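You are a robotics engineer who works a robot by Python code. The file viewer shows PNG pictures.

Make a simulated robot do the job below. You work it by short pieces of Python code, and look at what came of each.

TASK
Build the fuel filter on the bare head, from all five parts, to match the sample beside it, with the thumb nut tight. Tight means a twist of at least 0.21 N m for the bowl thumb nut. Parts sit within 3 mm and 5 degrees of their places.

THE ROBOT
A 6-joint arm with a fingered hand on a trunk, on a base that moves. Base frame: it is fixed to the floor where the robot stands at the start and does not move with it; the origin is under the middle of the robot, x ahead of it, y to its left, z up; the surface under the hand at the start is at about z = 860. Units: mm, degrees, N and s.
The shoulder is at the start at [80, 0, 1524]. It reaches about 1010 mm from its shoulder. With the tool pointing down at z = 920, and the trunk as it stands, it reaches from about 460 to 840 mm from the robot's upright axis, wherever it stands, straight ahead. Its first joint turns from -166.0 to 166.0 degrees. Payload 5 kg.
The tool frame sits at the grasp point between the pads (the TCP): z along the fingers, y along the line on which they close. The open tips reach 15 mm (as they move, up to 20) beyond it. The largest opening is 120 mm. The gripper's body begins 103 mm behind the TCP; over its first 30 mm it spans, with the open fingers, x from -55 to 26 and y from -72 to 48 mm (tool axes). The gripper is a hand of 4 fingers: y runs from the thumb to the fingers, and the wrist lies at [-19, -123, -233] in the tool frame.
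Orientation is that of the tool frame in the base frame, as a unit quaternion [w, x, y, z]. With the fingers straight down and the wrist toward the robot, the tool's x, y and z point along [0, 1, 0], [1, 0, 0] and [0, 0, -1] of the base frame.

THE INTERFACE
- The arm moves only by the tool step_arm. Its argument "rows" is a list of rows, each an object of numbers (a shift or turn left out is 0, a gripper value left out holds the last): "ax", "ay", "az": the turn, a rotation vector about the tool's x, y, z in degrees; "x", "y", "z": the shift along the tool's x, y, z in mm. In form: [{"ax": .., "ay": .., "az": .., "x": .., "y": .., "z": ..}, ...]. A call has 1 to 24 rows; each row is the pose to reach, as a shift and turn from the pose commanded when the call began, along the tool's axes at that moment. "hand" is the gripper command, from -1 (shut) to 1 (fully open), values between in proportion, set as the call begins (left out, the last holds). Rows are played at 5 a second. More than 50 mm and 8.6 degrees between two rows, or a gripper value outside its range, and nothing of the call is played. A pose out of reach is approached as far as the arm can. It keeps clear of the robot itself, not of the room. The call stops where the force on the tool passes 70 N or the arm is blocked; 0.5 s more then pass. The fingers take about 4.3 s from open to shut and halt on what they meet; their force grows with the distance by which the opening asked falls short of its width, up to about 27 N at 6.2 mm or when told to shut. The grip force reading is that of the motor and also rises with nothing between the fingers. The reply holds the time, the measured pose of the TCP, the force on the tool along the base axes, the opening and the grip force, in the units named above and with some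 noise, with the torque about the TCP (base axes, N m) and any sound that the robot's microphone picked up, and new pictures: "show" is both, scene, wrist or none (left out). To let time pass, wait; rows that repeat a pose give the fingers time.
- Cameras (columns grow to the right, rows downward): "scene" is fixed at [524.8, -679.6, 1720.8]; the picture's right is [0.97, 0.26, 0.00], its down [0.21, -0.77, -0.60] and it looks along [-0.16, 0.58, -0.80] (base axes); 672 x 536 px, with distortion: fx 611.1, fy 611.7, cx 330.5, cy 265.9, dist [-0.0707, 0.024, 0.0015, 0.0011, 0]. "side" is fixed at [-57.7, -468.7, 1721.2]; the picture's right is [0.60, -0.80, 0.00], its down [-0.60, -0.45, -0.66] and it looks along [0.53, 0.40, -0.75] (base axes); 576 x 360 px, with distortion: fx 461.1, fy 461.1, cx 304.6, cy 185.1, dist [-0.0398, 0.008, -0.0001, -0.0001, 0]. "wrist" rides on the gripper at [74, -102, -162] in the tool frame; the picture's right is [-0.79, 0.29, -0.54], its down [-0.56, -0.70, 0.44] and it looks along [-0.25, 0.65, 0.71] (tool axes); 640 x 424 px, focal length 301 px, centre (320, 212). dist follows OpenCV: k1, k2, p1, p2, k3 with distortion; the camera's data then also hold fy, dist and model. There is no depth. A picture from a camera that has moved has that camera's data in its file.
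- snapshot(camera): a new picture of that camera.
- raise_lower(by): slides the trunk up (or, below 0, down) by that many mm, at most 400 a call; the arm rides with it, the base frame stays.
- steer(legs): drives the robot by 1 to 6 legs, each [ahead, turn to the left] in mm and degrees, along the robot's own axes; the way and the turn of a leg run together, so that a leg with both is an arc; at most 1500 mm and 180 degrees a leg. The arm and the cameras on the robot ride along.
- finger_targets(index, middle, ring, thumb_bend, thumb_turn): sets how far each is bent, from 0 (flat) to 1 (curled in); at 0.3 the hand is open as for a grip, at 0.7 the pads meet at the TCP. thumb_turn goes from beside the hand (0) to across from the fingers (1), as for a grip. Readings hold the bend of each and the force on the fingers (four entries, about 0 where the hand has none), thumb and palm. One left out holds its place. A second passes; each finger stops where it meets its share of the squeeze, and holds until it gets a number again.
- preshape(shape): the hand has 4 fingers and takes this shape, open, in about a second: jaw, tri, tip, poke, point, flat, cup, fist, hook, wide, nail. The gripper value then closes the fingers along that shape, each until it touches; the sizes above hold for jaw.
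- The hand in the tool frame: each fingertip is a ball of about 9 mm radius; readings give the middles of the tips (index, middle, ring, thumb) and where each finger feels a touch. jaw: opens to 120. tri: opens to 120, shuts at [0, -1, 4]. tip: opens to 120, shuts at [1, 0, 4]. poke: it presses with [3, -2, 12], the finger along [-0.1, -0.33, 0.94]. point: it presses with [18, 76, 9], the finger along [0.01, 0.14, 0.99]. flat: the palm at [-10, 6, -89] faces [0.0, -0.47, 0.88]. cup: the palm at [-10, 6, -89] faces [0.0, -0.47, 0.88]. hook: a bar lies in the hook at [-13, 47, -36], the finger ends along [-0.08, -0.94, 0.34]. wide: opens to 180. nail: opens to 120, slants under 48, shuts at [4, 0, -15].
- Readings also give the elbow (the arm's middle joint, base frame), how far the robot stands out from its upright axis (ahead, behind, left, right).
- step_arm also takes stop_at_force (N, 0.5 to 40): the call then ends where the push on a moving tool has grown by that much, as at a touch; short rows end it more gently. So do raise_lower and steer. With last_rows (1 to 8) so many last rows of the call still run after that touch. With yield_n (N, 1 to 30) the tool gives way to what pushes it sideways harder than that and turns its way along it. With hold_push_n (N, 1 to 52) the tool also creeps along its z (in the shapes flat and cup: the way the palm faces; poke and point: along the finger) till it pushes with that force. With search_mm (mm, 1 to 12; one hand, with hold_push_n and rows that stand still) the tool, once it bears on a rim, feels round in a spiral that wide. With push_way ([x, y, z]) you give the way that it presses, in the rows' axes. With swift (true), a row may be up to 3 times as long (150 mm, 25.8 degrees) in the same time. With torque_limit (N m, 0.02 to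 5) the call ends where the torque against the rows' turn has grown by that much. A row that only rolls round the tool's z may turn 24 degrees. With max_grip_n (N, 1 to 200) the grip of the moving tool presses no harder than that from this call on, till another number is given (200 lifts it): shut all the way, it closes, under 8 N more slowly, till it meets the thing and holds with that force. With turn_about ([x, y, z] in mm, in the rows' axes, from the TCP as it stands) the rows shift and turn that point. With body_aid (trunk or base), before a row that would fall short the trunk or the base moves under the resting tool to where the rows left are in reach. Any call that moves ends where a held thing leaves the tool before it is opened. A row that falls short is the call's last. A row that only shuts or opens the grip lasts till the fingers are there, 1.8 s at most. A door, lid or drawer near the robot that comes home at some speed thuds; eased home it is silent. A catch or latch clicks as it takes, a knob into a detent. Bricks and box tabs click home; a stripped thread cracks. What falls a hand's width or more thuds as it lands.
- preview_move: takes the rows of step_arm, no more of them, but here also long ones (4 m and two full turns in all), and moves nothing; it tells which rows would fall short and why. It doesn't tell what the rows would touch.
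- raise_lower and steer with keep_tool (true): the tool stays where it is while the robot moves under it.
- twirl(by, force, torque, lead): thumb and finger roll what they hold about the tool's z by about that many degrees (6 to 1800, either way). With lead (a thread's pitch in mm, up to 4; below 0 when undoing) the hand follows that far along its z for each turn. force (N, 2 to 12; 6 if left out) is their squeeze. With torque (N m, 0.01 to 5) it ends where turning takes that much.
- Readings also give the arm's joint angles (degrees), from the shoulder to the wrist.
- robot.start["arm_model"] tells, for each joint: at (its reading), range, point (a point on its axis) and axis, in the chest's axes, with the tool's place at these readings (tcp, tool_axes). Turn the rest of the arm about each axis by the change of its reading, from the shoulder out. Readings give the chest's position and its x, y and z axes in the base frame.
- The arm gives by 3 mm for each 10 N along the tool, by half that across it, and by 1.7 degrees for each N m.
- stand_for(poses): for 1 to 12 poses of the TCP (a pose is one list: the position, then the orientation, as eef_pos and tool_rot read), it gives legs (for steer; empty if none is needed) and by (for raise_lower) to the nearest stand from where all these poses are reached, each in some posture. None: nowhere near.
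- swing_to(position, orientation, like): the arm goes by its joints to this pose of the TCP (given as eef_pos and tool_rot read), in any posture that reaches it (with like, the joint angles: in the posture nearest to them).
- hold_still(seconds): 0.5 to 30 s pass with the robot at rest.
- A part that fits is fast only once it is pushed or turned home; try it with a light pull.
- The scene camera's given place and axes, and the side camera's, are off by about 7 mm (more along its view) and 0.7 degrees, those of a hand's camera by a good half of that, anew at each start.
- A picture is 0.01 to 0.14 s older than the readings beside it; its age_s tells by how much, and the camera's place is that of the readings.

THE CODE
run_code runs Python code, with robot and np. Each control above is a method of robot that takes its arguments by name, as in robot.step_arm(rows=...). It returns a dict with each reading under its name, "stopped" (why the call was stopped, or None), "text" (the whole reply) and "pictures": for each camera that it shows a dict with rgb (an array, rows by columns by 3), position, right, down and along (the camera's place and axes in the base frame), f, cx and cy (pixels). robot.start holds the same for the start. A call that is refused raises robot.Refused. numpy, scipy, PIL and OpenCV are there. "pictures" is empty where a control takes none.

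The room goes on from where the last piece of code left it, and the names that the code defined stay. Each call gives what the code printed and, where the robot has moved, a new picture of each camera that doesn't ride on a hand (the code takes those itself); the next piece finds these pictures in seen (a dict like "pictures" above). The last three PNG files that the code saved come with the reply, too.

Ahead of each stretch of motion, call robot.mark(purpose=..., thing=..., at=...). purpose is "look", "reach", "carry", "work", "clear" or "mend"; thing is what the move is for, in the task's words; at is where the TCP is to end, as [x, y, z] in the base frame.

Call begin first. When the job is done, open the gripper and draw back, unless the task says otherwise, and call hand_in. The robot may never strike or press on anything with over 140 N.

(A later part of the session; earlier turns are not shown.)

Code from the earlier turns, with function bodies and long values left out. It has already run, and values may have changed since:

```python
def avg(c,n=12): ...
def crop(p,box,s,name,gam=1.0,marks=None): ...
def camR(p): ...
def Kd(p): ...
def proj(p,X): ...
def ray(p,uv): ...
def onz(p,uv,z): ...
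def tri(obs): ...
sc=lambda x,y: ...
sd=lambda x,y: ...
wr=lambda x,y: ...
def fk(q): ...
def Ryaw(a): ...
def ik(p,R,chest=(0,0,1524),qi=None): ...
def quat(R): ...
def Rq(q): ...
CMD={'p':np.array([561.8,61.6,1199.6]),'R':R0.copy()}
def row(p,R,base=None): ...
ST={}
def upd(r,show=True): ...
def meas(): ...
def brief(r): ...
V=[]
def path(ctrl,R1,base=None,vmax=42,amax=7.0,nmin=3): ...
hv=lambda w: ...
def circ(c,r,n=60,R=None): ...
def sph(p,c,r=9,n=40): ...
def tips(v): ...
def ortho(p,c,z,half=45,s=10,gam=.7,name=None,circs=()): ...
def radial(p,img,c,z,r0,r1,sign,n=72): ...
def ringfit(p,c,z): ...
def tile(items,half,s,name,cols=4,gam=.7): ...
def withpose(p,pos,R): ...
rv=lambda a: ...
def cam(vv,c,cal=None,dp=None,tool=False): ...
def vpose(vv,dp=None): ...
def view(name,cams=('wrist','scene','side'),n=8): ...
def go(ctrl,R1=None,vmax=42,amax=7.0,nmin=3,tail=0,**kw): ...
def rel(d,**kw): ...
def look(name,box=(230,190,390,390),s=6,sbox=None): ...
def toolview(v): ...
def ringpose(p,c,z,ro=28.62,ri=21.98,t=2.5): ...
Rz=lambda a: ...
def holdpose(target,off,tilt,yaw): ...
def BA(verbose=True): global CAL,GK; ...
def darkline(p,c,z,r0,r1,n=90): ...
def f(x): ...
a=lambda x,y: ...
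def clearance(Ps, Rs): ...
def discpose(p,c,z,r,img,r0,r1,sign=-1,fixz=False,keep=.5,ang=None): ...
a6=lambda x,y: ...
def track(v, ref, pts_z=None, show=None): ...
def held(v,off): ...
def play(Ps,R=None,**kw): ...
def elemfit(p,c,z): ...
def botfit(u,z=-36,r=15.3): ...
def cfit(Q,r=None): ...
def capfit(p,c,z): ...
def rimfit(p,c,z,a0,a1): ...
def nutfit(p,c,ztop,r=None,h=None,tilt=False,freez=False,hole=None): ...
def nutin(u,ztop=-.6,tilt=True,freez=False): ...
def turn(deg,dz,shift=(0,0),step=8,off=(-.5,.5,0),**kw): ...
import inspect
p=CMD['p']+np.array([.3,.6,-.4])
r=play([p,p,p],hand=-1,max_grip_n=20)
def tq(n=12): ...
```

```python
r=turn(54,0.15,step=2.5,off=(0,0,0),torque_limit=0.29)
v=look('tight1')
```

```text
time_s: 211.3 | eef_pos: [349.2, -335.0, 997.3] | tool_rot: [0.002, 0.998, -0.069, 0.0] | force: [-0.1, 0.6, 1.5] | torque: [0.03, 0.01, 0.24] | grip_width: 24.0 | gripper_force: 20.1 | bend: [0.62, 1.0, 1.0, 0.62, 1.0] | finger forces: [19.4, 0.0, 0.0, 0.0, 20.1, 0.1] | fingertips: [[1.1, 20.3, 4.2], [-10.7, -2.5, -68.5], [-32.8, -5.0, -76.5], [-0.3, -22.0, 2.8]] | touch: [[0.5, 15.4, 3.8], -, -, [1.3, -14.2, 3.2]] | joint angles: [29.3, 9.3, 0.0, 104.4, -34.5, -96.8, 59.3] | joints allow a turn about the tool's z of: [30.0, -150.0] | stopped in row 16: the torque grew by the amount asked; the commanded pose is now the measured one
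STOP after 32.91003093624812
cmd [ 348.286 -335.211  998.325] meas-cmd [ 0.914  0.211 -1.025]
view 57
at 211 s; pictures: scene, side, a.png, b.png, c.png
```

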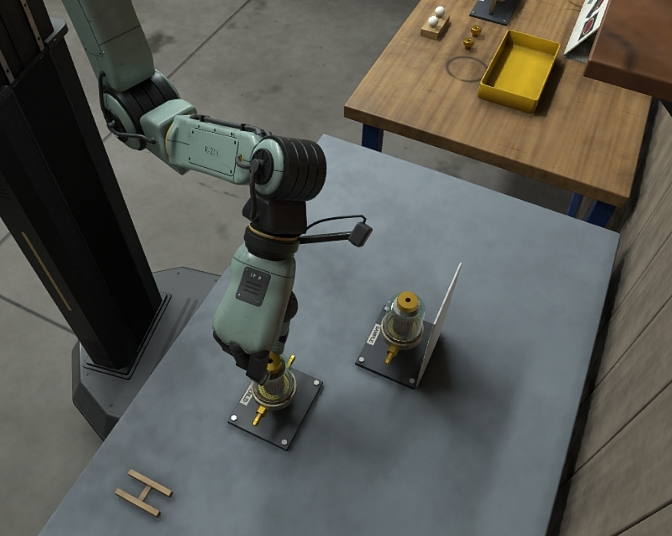

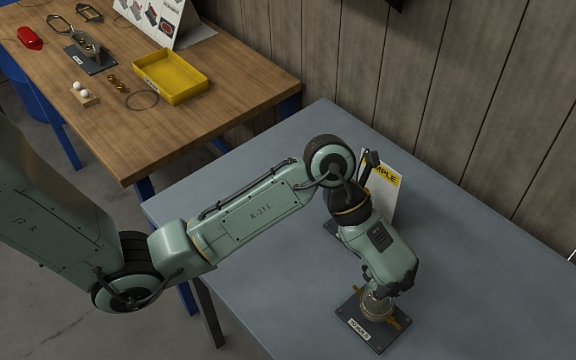

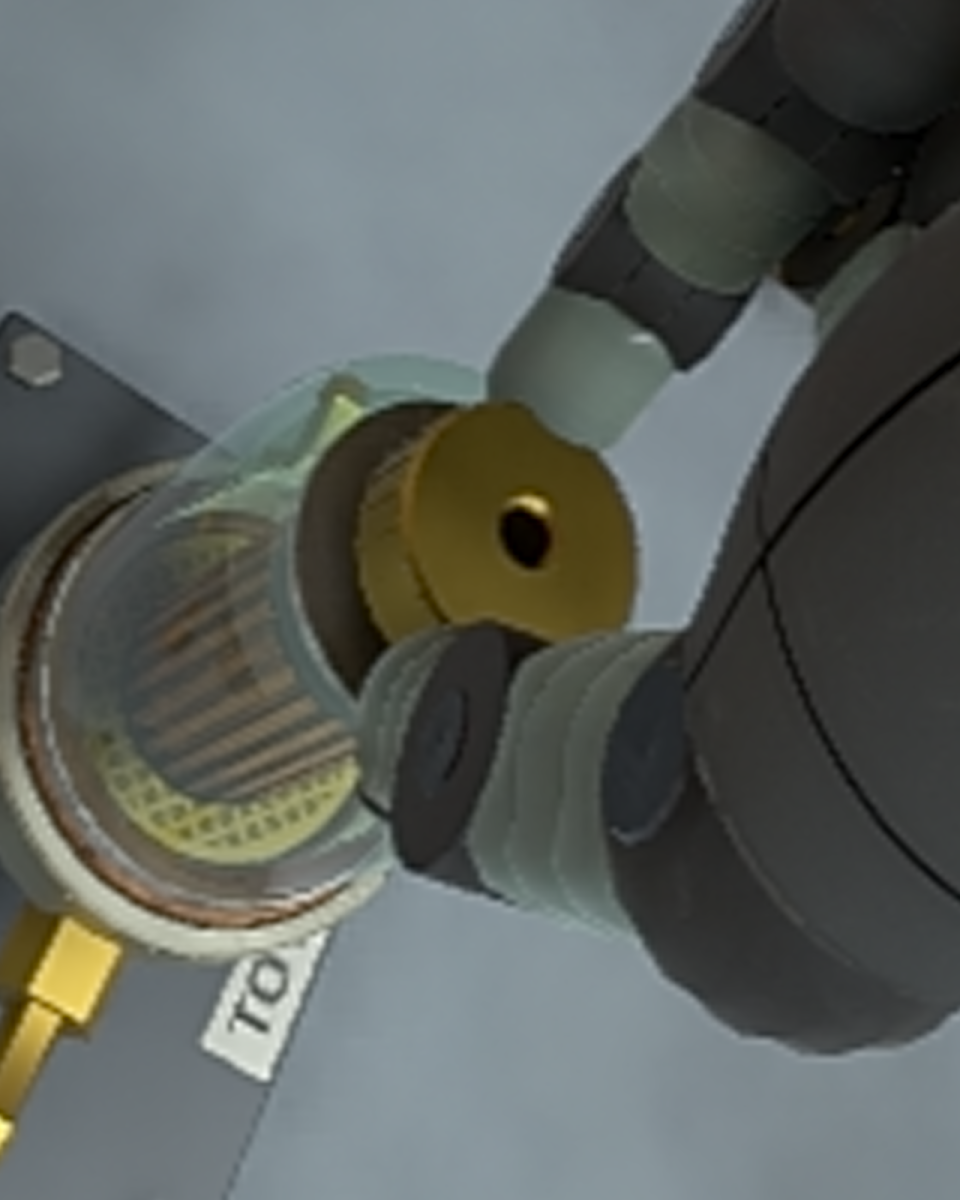

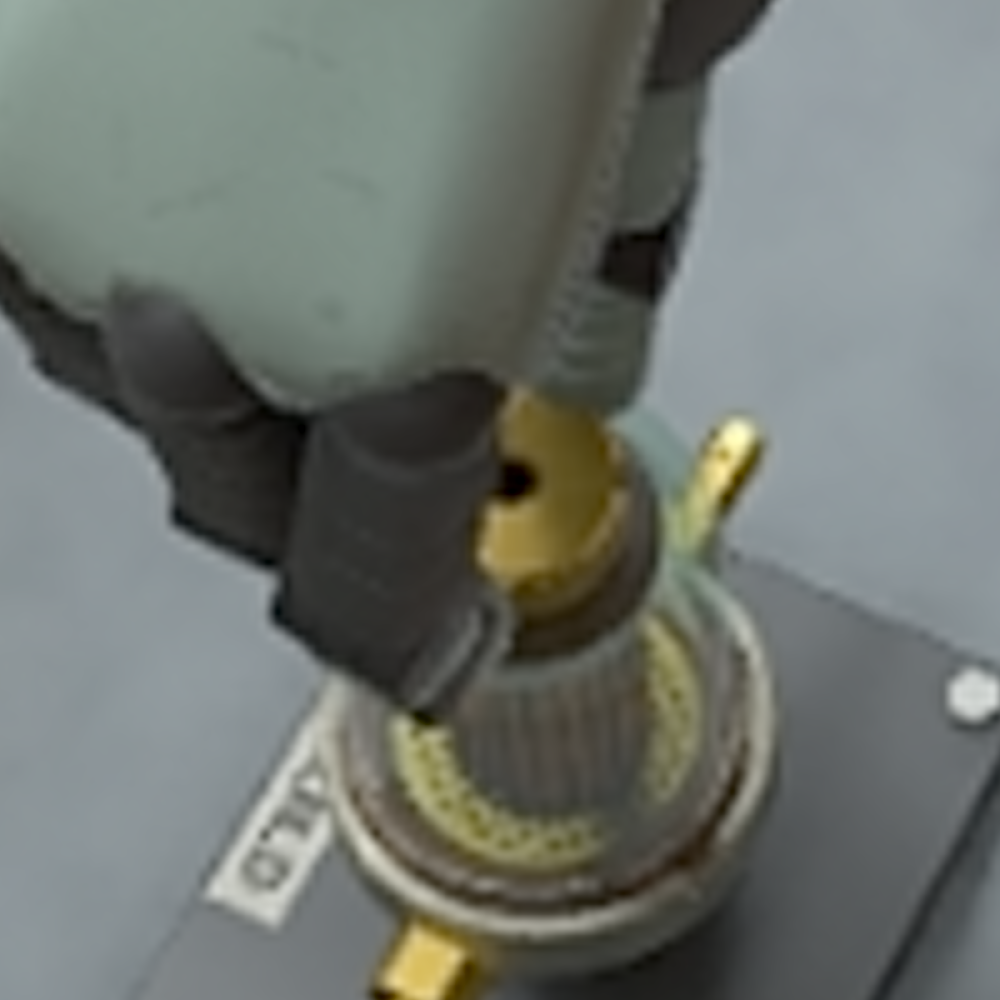

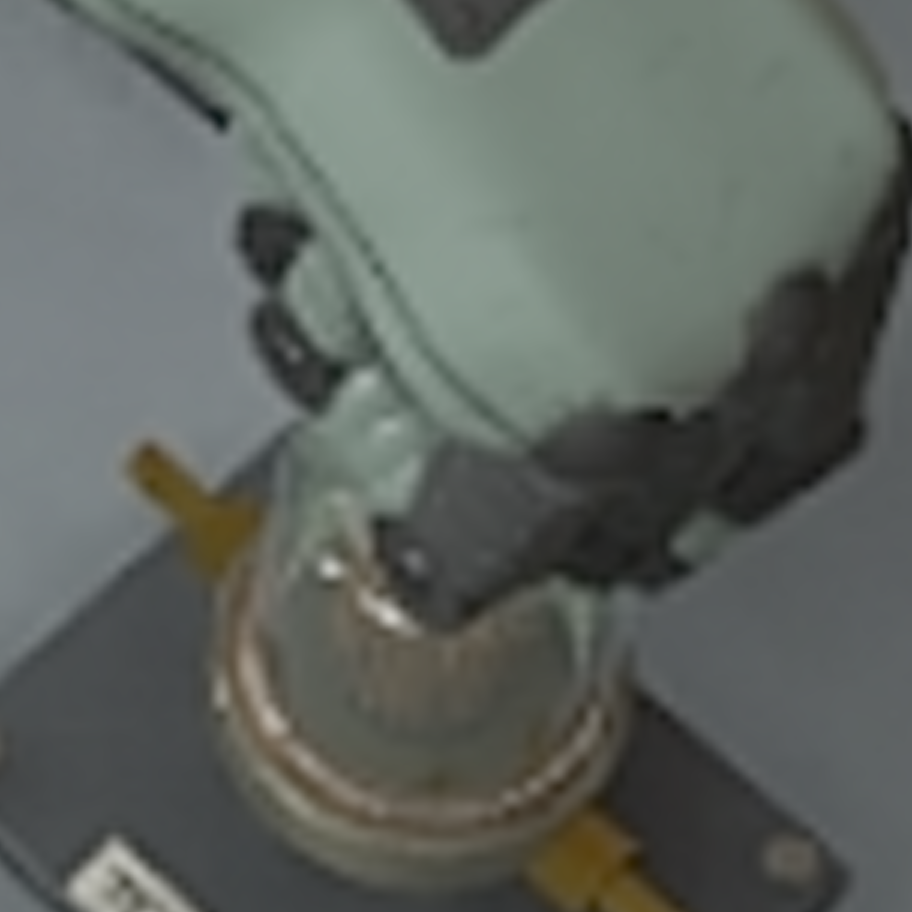

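```python
CMD['p']=np.array([349.0,-335.1,997.6])
r=turn(11,0.03,step=2.2,off=(0,0,0),torque_limit=0.13)
v=look('tight2')
```

```text
time_s: 213.5 | eef_pos: [347.4, -334.2, 996.8] | tool_rot: [0.002, 0.986, -0.165, 0.001] | force: [-5.6, 5.7, 1.3] | torque: [0.01, -0.02, 0.16] | grip_width: 24.2 | gripper_force: 19.8 | bend: [0.62, 1.0, 1.0, 0.62, 1.0] | finger forces: [15.7, 0.0, 0.0, 0.2, 22.3, 0.0] | fingertips: [[1.1, 20.3, 4.2], [-10.7, -2.5, -68.5], [-32.8, -5.0, -76.5], [1.7, -20.7, 3.6]] | touch: [[1.7, 14.0, 3.2], -, -, [2.5, -14.7, 3.1]] | joint angles: [27.9, 12.0, 0.0, 100.7, -37.8, -102.8, 69.1] | joints allow a turn about the tool's z of: [20.0, -160.0]
cmd [ 349.   -335.1   997.57] meas-cmd [-1.6   0.9  -0.77]
view 58
at 214 s; pictures: scene, side, a.png, b.png, c.png
```

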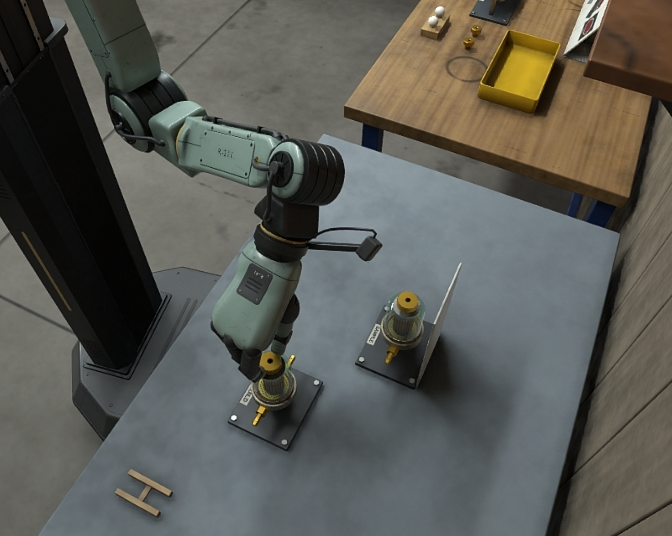

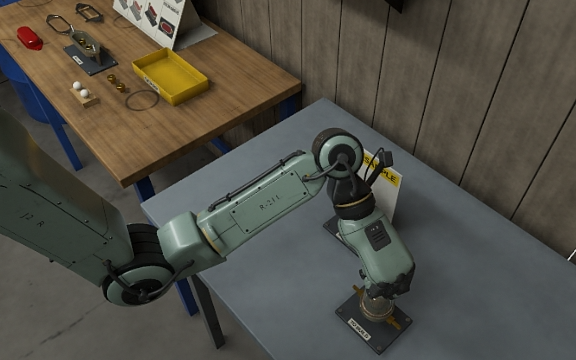

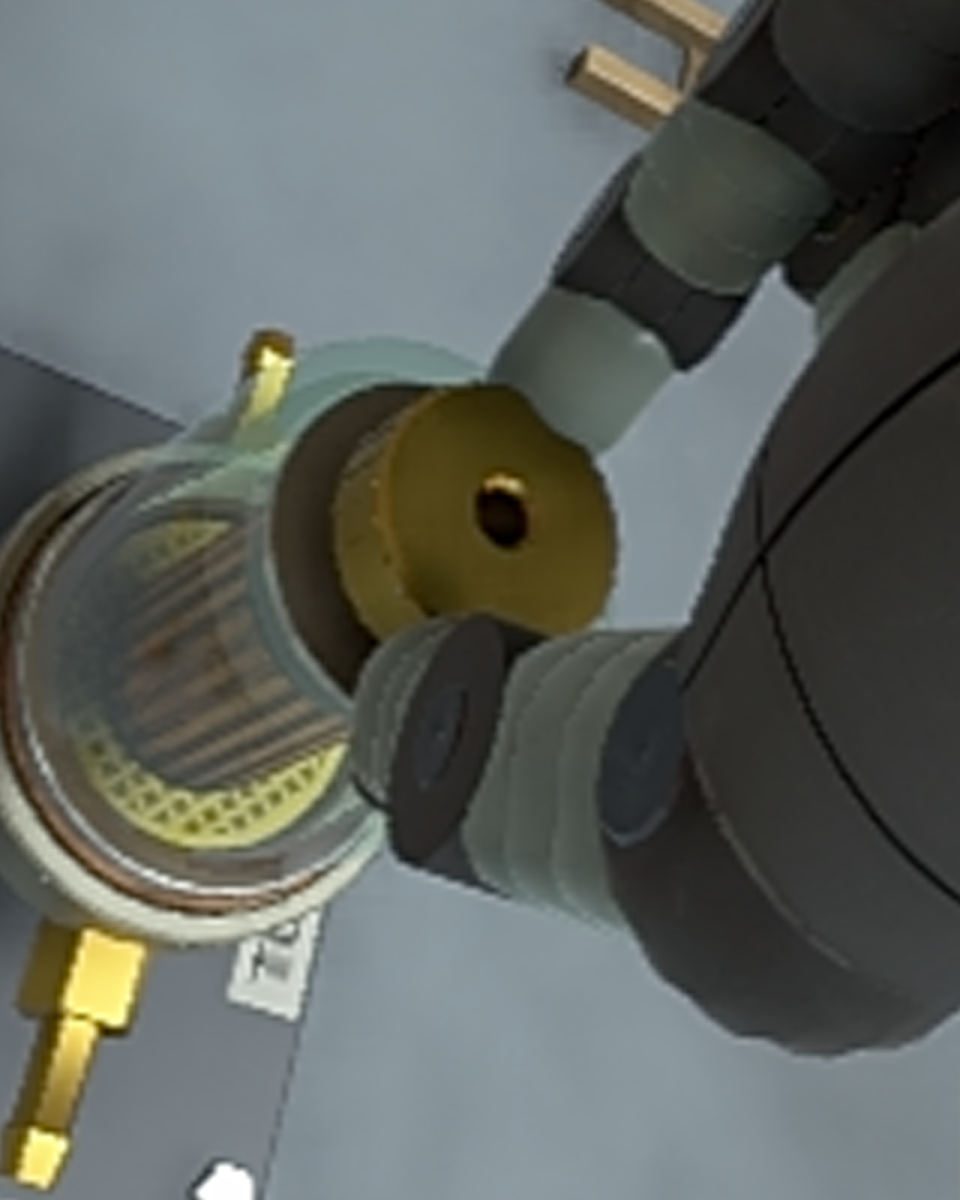

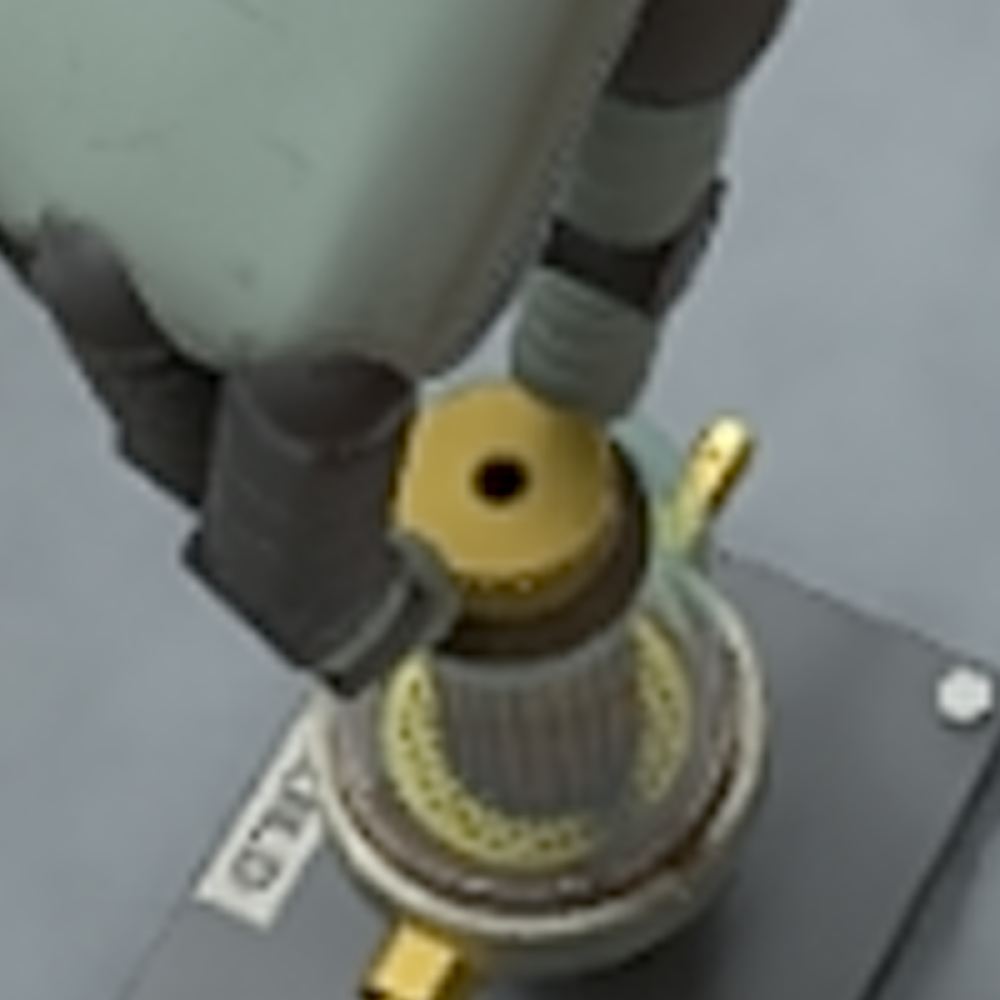

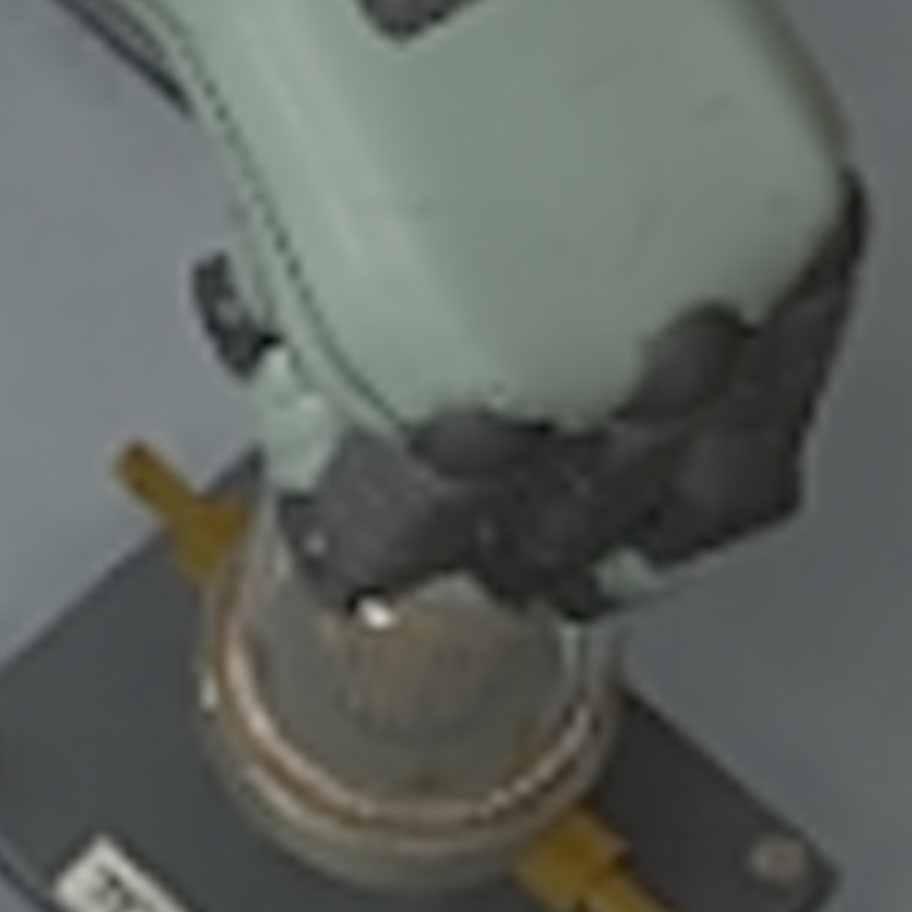

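```python
from PIL import Image
import cv2
for u in V[-5:]:
    print(u['name'],nutin(u,ztop=-1.2,tilt=False),nutin(u,ztop=-1.2,tilt=False,freez=True), u['st'].get('eef_pos'))
ims=[]
for u in V[-4:]:
    p=toolview(u); x,_=nutin(u,ztop=-1.2,tilt=False)
    an=np.radians(np.linspace(-70,40,880)); zz=np.linspace(-3,11,140)
    A,Z=np.meshgrid(an,zz)
    print(p['position'])
    break
```

```text
nut twirl 2 (array([-0.837,  1.454, -1.207,  0.003,  0.004]), np.float64(0.2)) (array([ 0.116,  0.813, -2.688, -0.001,  0.002]), np.float64(0.1)) [350.1, -336.7, 997.7]
pre_tight (array([-0.856,  1.45 , -1.207,  0.003,  0.004]), np.float64(0.21)) (array([ 0.118,  0.797, -2.719, -0.001,  0.002]), np.float64(0.11)) [350.1, -336.7, 997.7]
grip_tight (array([-0.051,  1.67 , -1.203,  0.001,  0.003]), np.float64(0.15)) (array([ 0.448,  1.346, -1.984,  0.   ,  0.002]), np.float64(0.13)) [349.6, -336.6, 997.2]
tight1 (array([-0.547,  1.04 , -1.201, -0.002,  0.   ]), np.float64(0.14)) (array([-0.461,  0.981, -1.331, -0.002,  0.   ]), np.float64(0.14)) [349.2, -335.0, 997.3]
tight2 (array([-0.14 ,  4.124, -1.2  , -0.001,  0.001]), np.float64(0.15)) (array([-0.162,  4.142, -1.161, -0.001,  0.001]), np.float64(0.14)) [347.4, -334.2, 996.8]
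[-94.726  72.021 155.412]
at 214 s; pictures: none, as the robot has not moved
```

```python
ims=[]
for u in V[-4:]:
    p=toolview(u); x,_=nutin(u,ztop=-1.2,tilt=False,freez=True)
    an=np.radians(np.linspace(70,190,1200)); zz=np.linspace(3,-11,220)
    A,Z=np.meshgrid(an,zz)
    X=np.c_[x[0]+14.94*np.cos(A).ravel(),x[1]+14.94*np.sin(A).ravel(),x[2]+Z.ravel()]
    uv=proj(p,X).astype(np.float32)
    im=cv2.remap(p['f32'].astype(np.float32),uv[:,0].reshape(A.shape),uv[:,1].reshape(A.shape),cv2.INTER_CUBIC)
    ims.append(np.clip(im/np.percentile(im,98),0,1)*255)
Image.fromarray(np.vstack(ims).astype(np.uint8)).save('a.png')
```

```text
at 214 s; pictures: a.png
```

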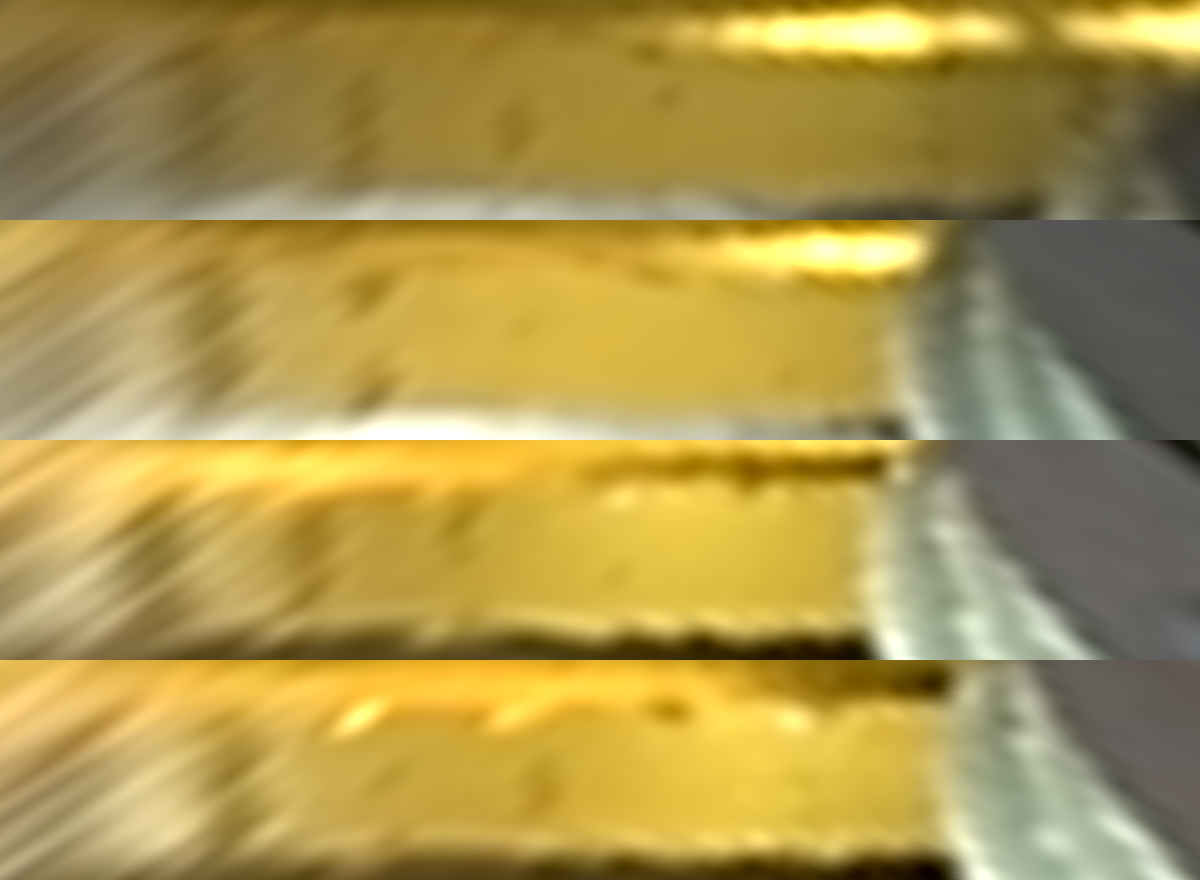

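```python
robot.mark(purpose='work',thing='thumb nut',at=[349,-335,997])
R1=Rz(40)@CMD['R']; p1=CMD['p']+np.array([0,0,-.7])
fr=[0,0,.1,.35,.65,.9,1]
rows=[row(CMD['p']+(p1-CMD['p'])*f,Rz(40*f)@CMD['R']) for f in fr]
r=brief(robot.step_arm(rows=rows[1:],hand=hv(38))); 
if not r['stopped']: CMD.update(p=p1,R=R1)
v=look('wound_back'); print(nutin(v,ztop=-1.2,tilt=False),nutin(v,ztop=-1.2,tilt=False,freez=True))
```

```text
time_s: 216.8 | eef_pos: [350.4, -336.4, 997.3] | tool_rot: [0.001, 0.984, 0.179, -0.001] | force: [-0.2, 0.9, 0.2] | torque: [0.0, -0.05, -0.03] | grip_width: 40.3 | gripper_force: 0.1 | bend: [0.56, 0.93, 0.95, 0.57, 1.0] | finger forces: [0.0, 0.0, 0.1, 0.0, 0.1, 0.1] | fingertips: [[0.8, 28.5, 4.5], [-10.9, -3.7, -54.9], [-33.2, -8.5, -65.4], [-0.9, -30.0, 2.6]] | joint angles: [35.6, 3.8, 0.0, 111.4, -19.9, -83.5, 30.2] | joints allow a turn about the tool's z of: [60.0, -120.0]
view 59
(array([-0.444,  1.111, -1.207,  0.003,  0.004]), np.float64(0.19)) (array([ 0.571,  0.469, -2.746, -0.   ,  0.002]), np.float64(0.1))
at 217 s; pictures: scene, side, a.png, b.png, c.png
```

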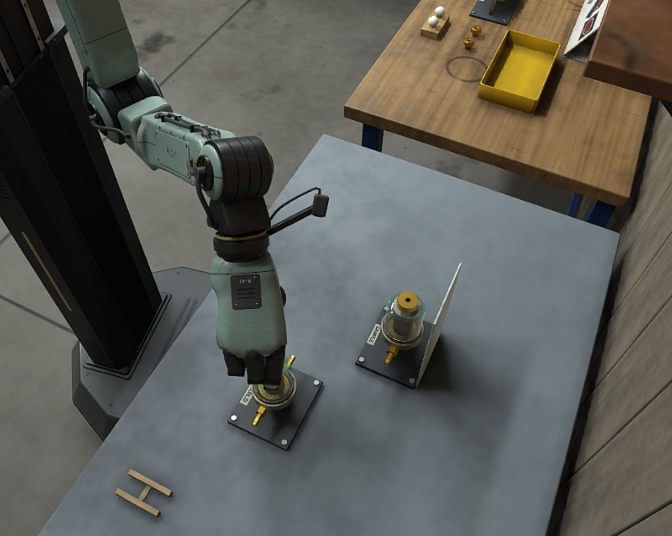

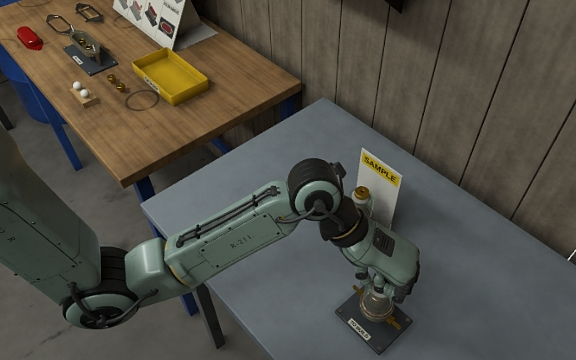

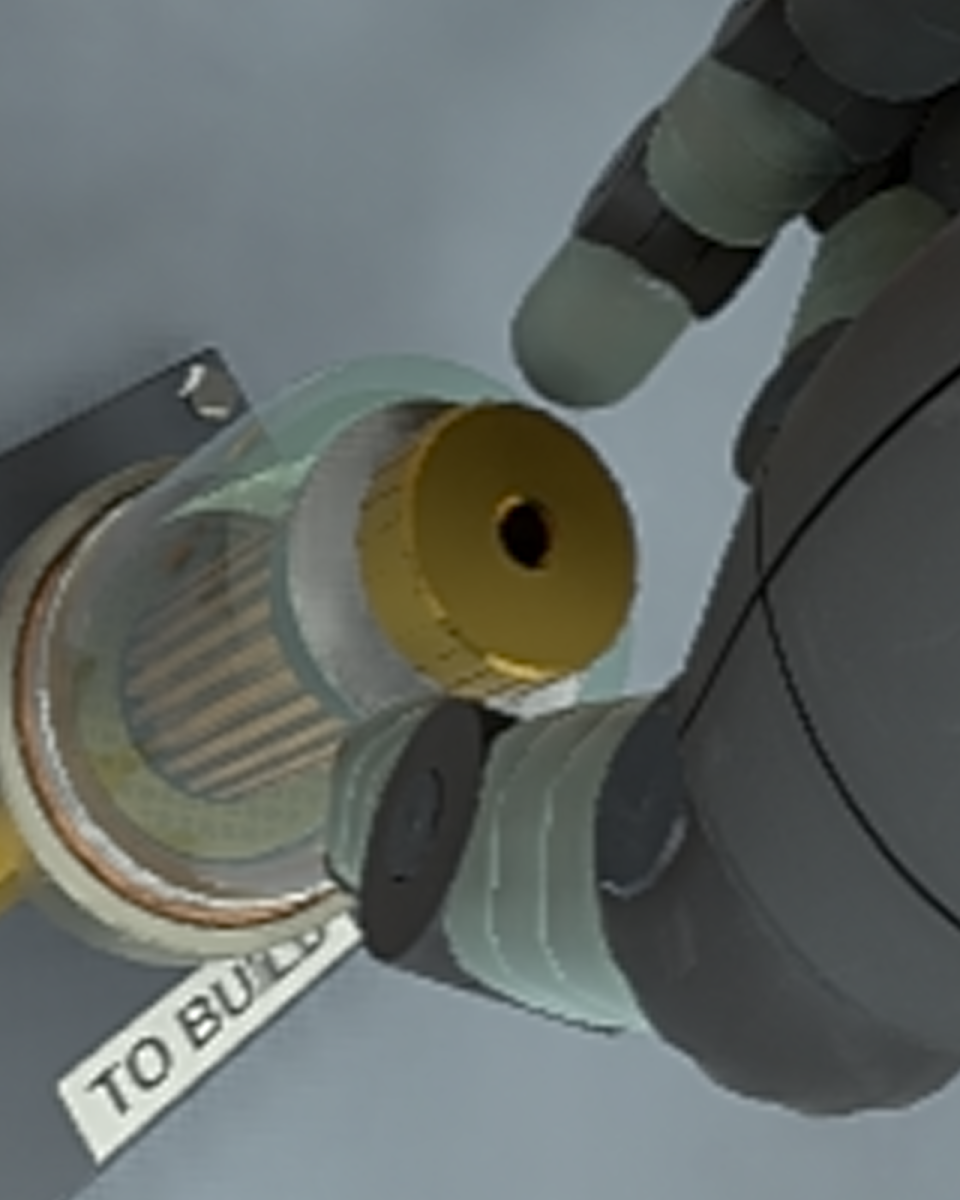

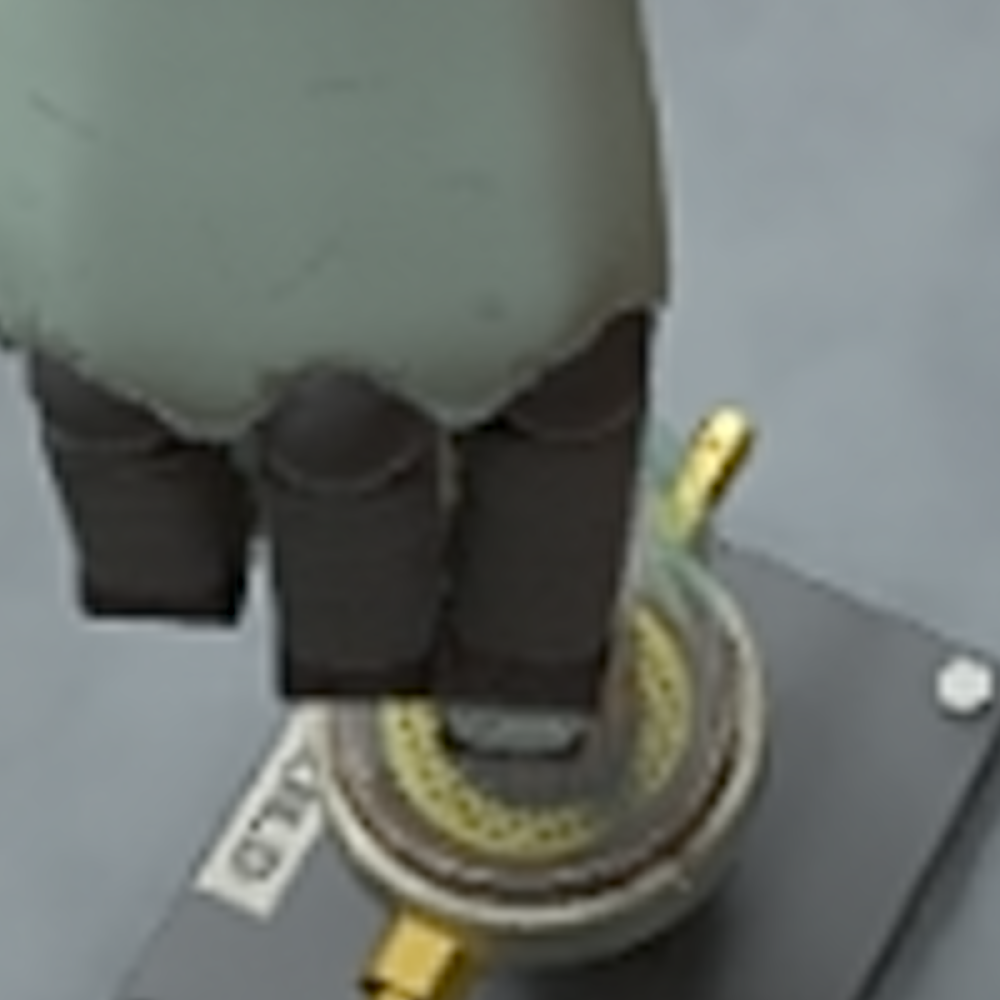

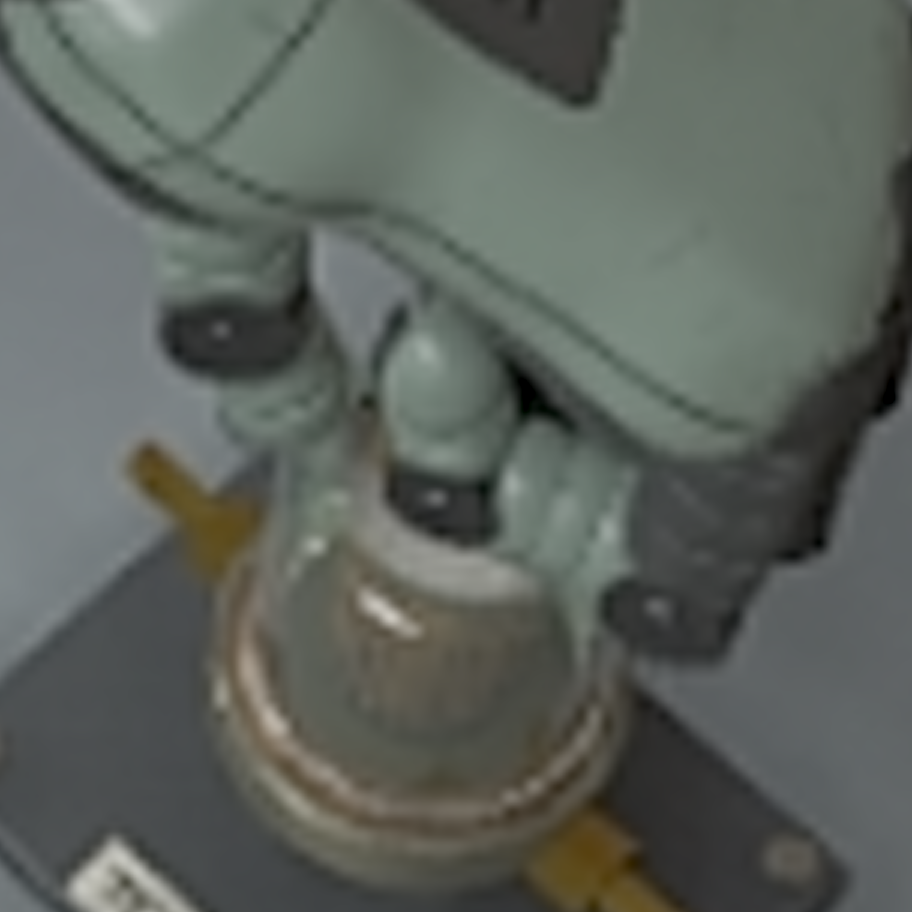

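```python
p=CMD['p']+CMD['R']@np.array([.5,0,.5])
r=play([p,p],hand=-1,max_grip_n=200)
if r['gripper_force']>20 and np.linalg.norm(r['force'])<6:
    r=turn(24,0.07,step=2.4,off=(0,0,0),torque_limit=0.33)
v=look('tight3'); print(nutin(v,ztop=-1.2,tilt=False),nutin(v,ztop=-1.2,tilt=False,freez=True))
```

```text
time_s: 218.6 | eef_pos: [350.9, -336.5, 996.8] | tool_rot: [0.004, 0.984, 0.178, 0.0] | force: [-1.7, -0.7, 2.7] | torque: [-0.15, -0.07, -0.05] | grip_width: 25.9 | gripper_force: 10.7 | bend: [0.6, 0.96, 0.98, 0.62, 1.0] | finger forces: [7.7, 0.0, 0.0, 0.0, 7.2, 0.1] | fingertips: [[1.1, 22.8, 4.3], [-11.2, -4.5, -60.6], [-33.0, -7.1, -71.0], [0.9, -23.0, 3.6]] | touch: [[4.2, 23.3, 15.3], -, -, [0.6, -15.4, 4.2]] | joint angles: [35.5, 3.7, 0.0, 111.3, -20.1, -83.0, 30.6] | joints allow a turn about the tool's z of: [60.0, -120.0]
cmd [ 349.467 -334.92   996.37 ] meas-cmd [ 1.433 -1.58   0.43 ]
view 60
(array([-0.489,  0.428, -1.205,  0.002,  0.003]), np.float64(0.17)) (array([ 0.208, -0.02 , -2.275, -0.001,  0.002]), np.float64(0.13))
at 219 s; pictures: scene, side, a.png, b.png, c.png
```

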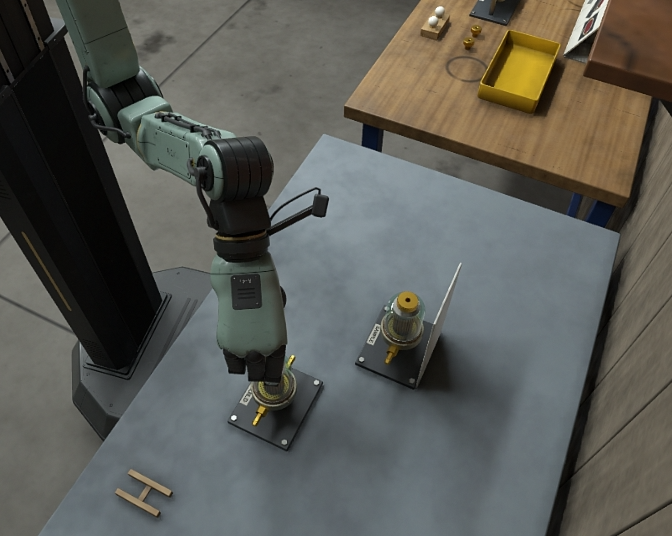

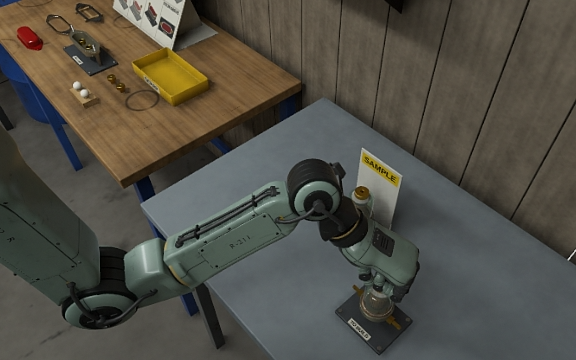

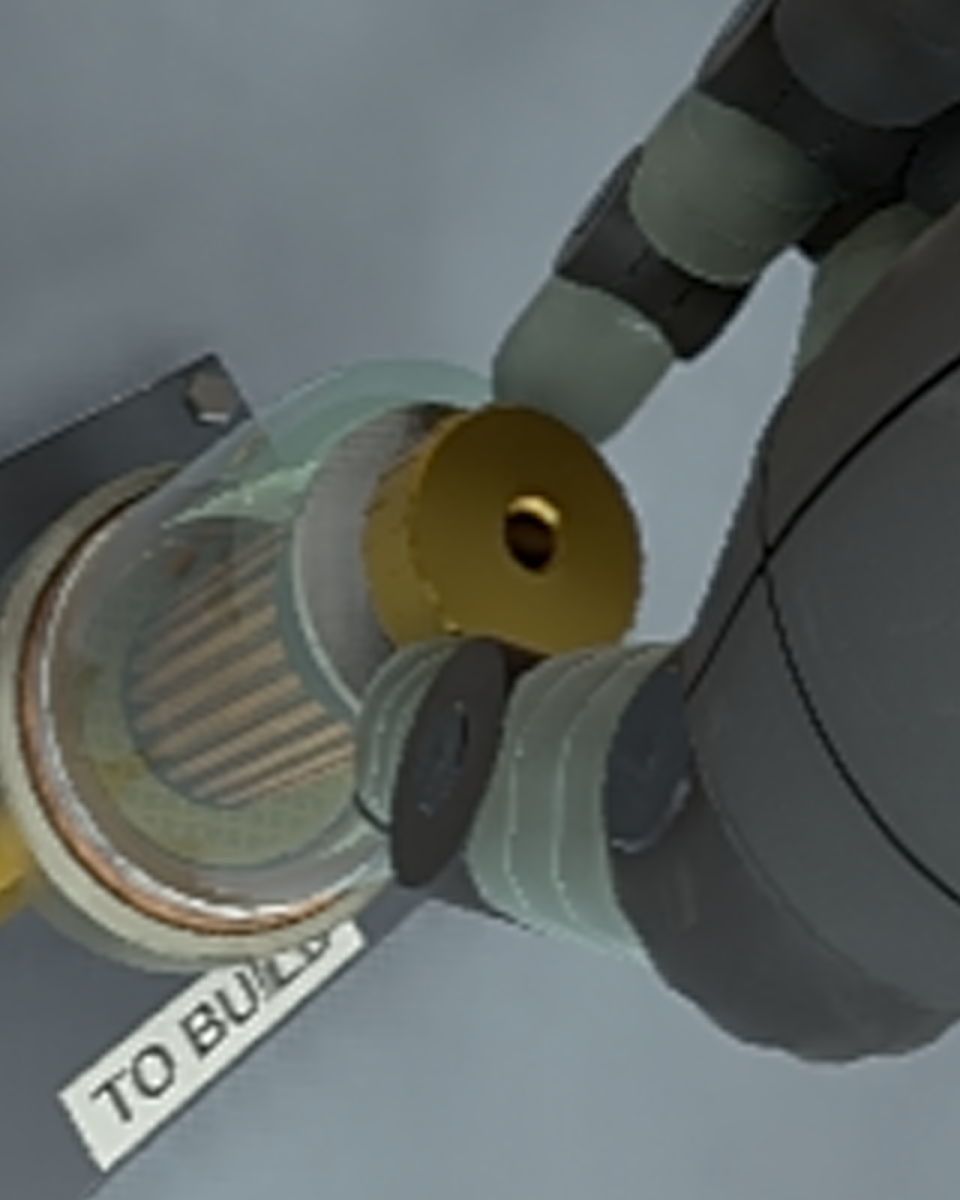

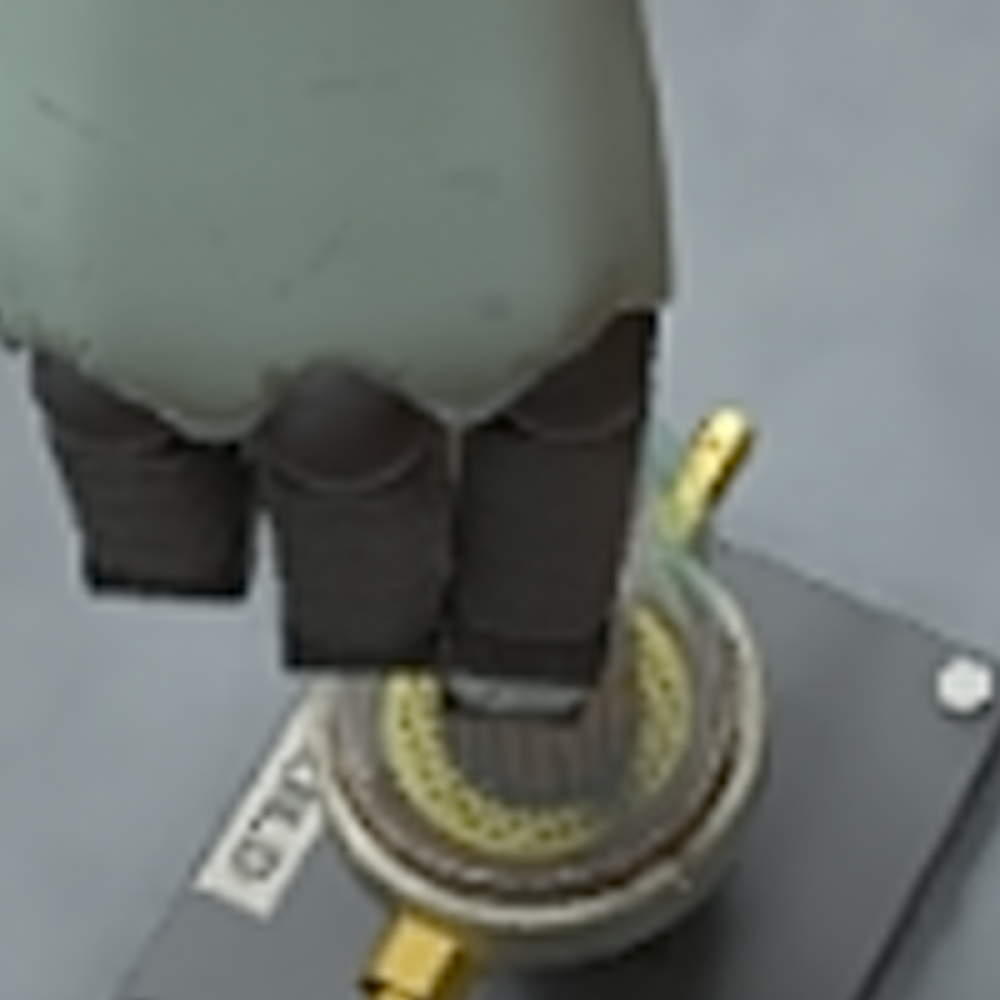

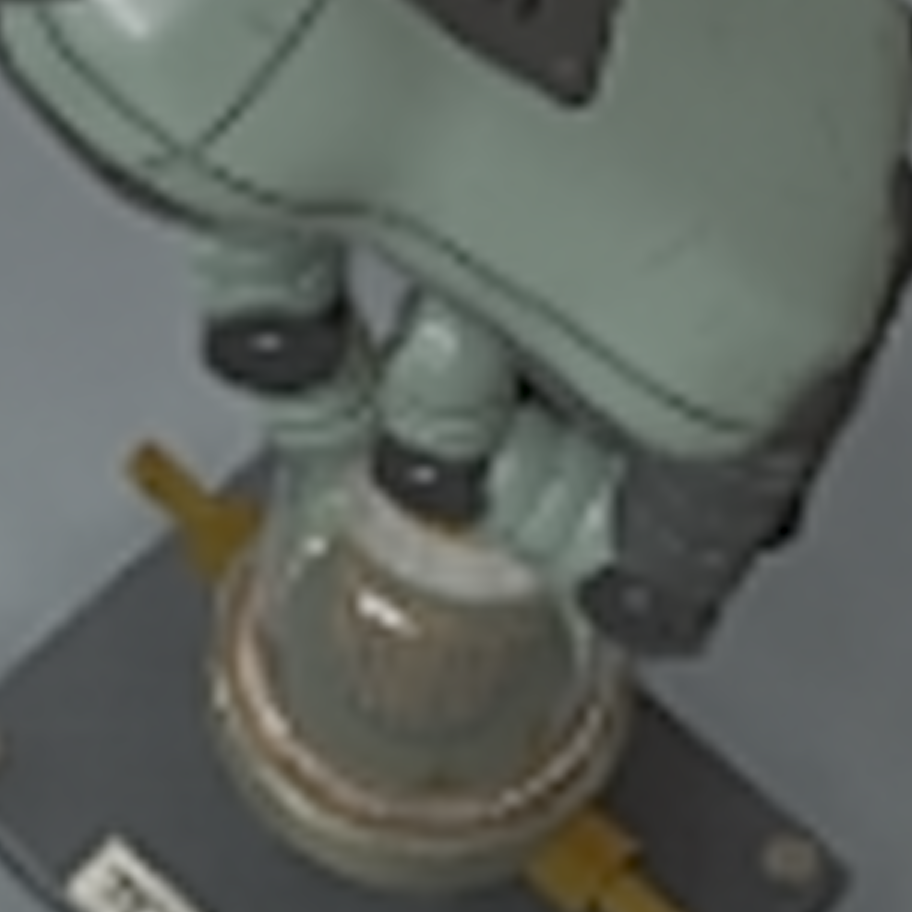

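```python
p=CMD['p']+np.array([0,0,1.1])
r=play([p,p,p],hand=-1,max_grip_n=28)
v=view('grip4',cams=('wrist',)); print(nutin(v,ztop=-1.2,tilt=False),nutin(v,ztop=-1.2,tilt=False,freez=True))
crop(v['wrist'],(230,190,390,390),6,'a.png',0.8)
```

```text
time_s: 219.7 | eef_pos: [350.9, -336.0, 997.0] | tool_rot: [0.002, 0.984, 0.179, -0.001] | force: [-0.6, 0.0, -2.3] | mean force: [0.14, 0.28, -1.29] | torque: [-0.07, -0.01, 0.03] | grip_width: 23.1 | gripper_force: 19.6 | bend: [0.62, 0.98, 1.0, 0.63, 1.0] | finger forces: [16.8, 0.0, 0.0, 0.1, 15.9, 0.0] | fingertips: [[1.3, 19.6, 5.1], [-11.8, -5.1, -65.6], [-32.9, -6.3, -73.8], [-0.2, -22.3, 4.0]] | touch: [[0.9, 14.9, 5.0], -, -, [0.4, -15.0, 3.9]] | joint angles: [35.5, 3.8, 0.0, 111.4, -19.9, -83.4, 30.5] | joints allow a turn about the tool's z of: [60.0, -120.0]
cmd [ 349.467 -334.92   997.47 ] meas-cmd [ 1.433 -1.08  -0.47 ]
view 61
(array([-0.124,  0.437, -1.206,  0.002,  0.004]), np.float64(0.19)) (array([ 0.715, -0.116, -2.527, -0.001,  0.002]), np.float64(0.12))
at 220 s; pictures: scene, side, a.png
```

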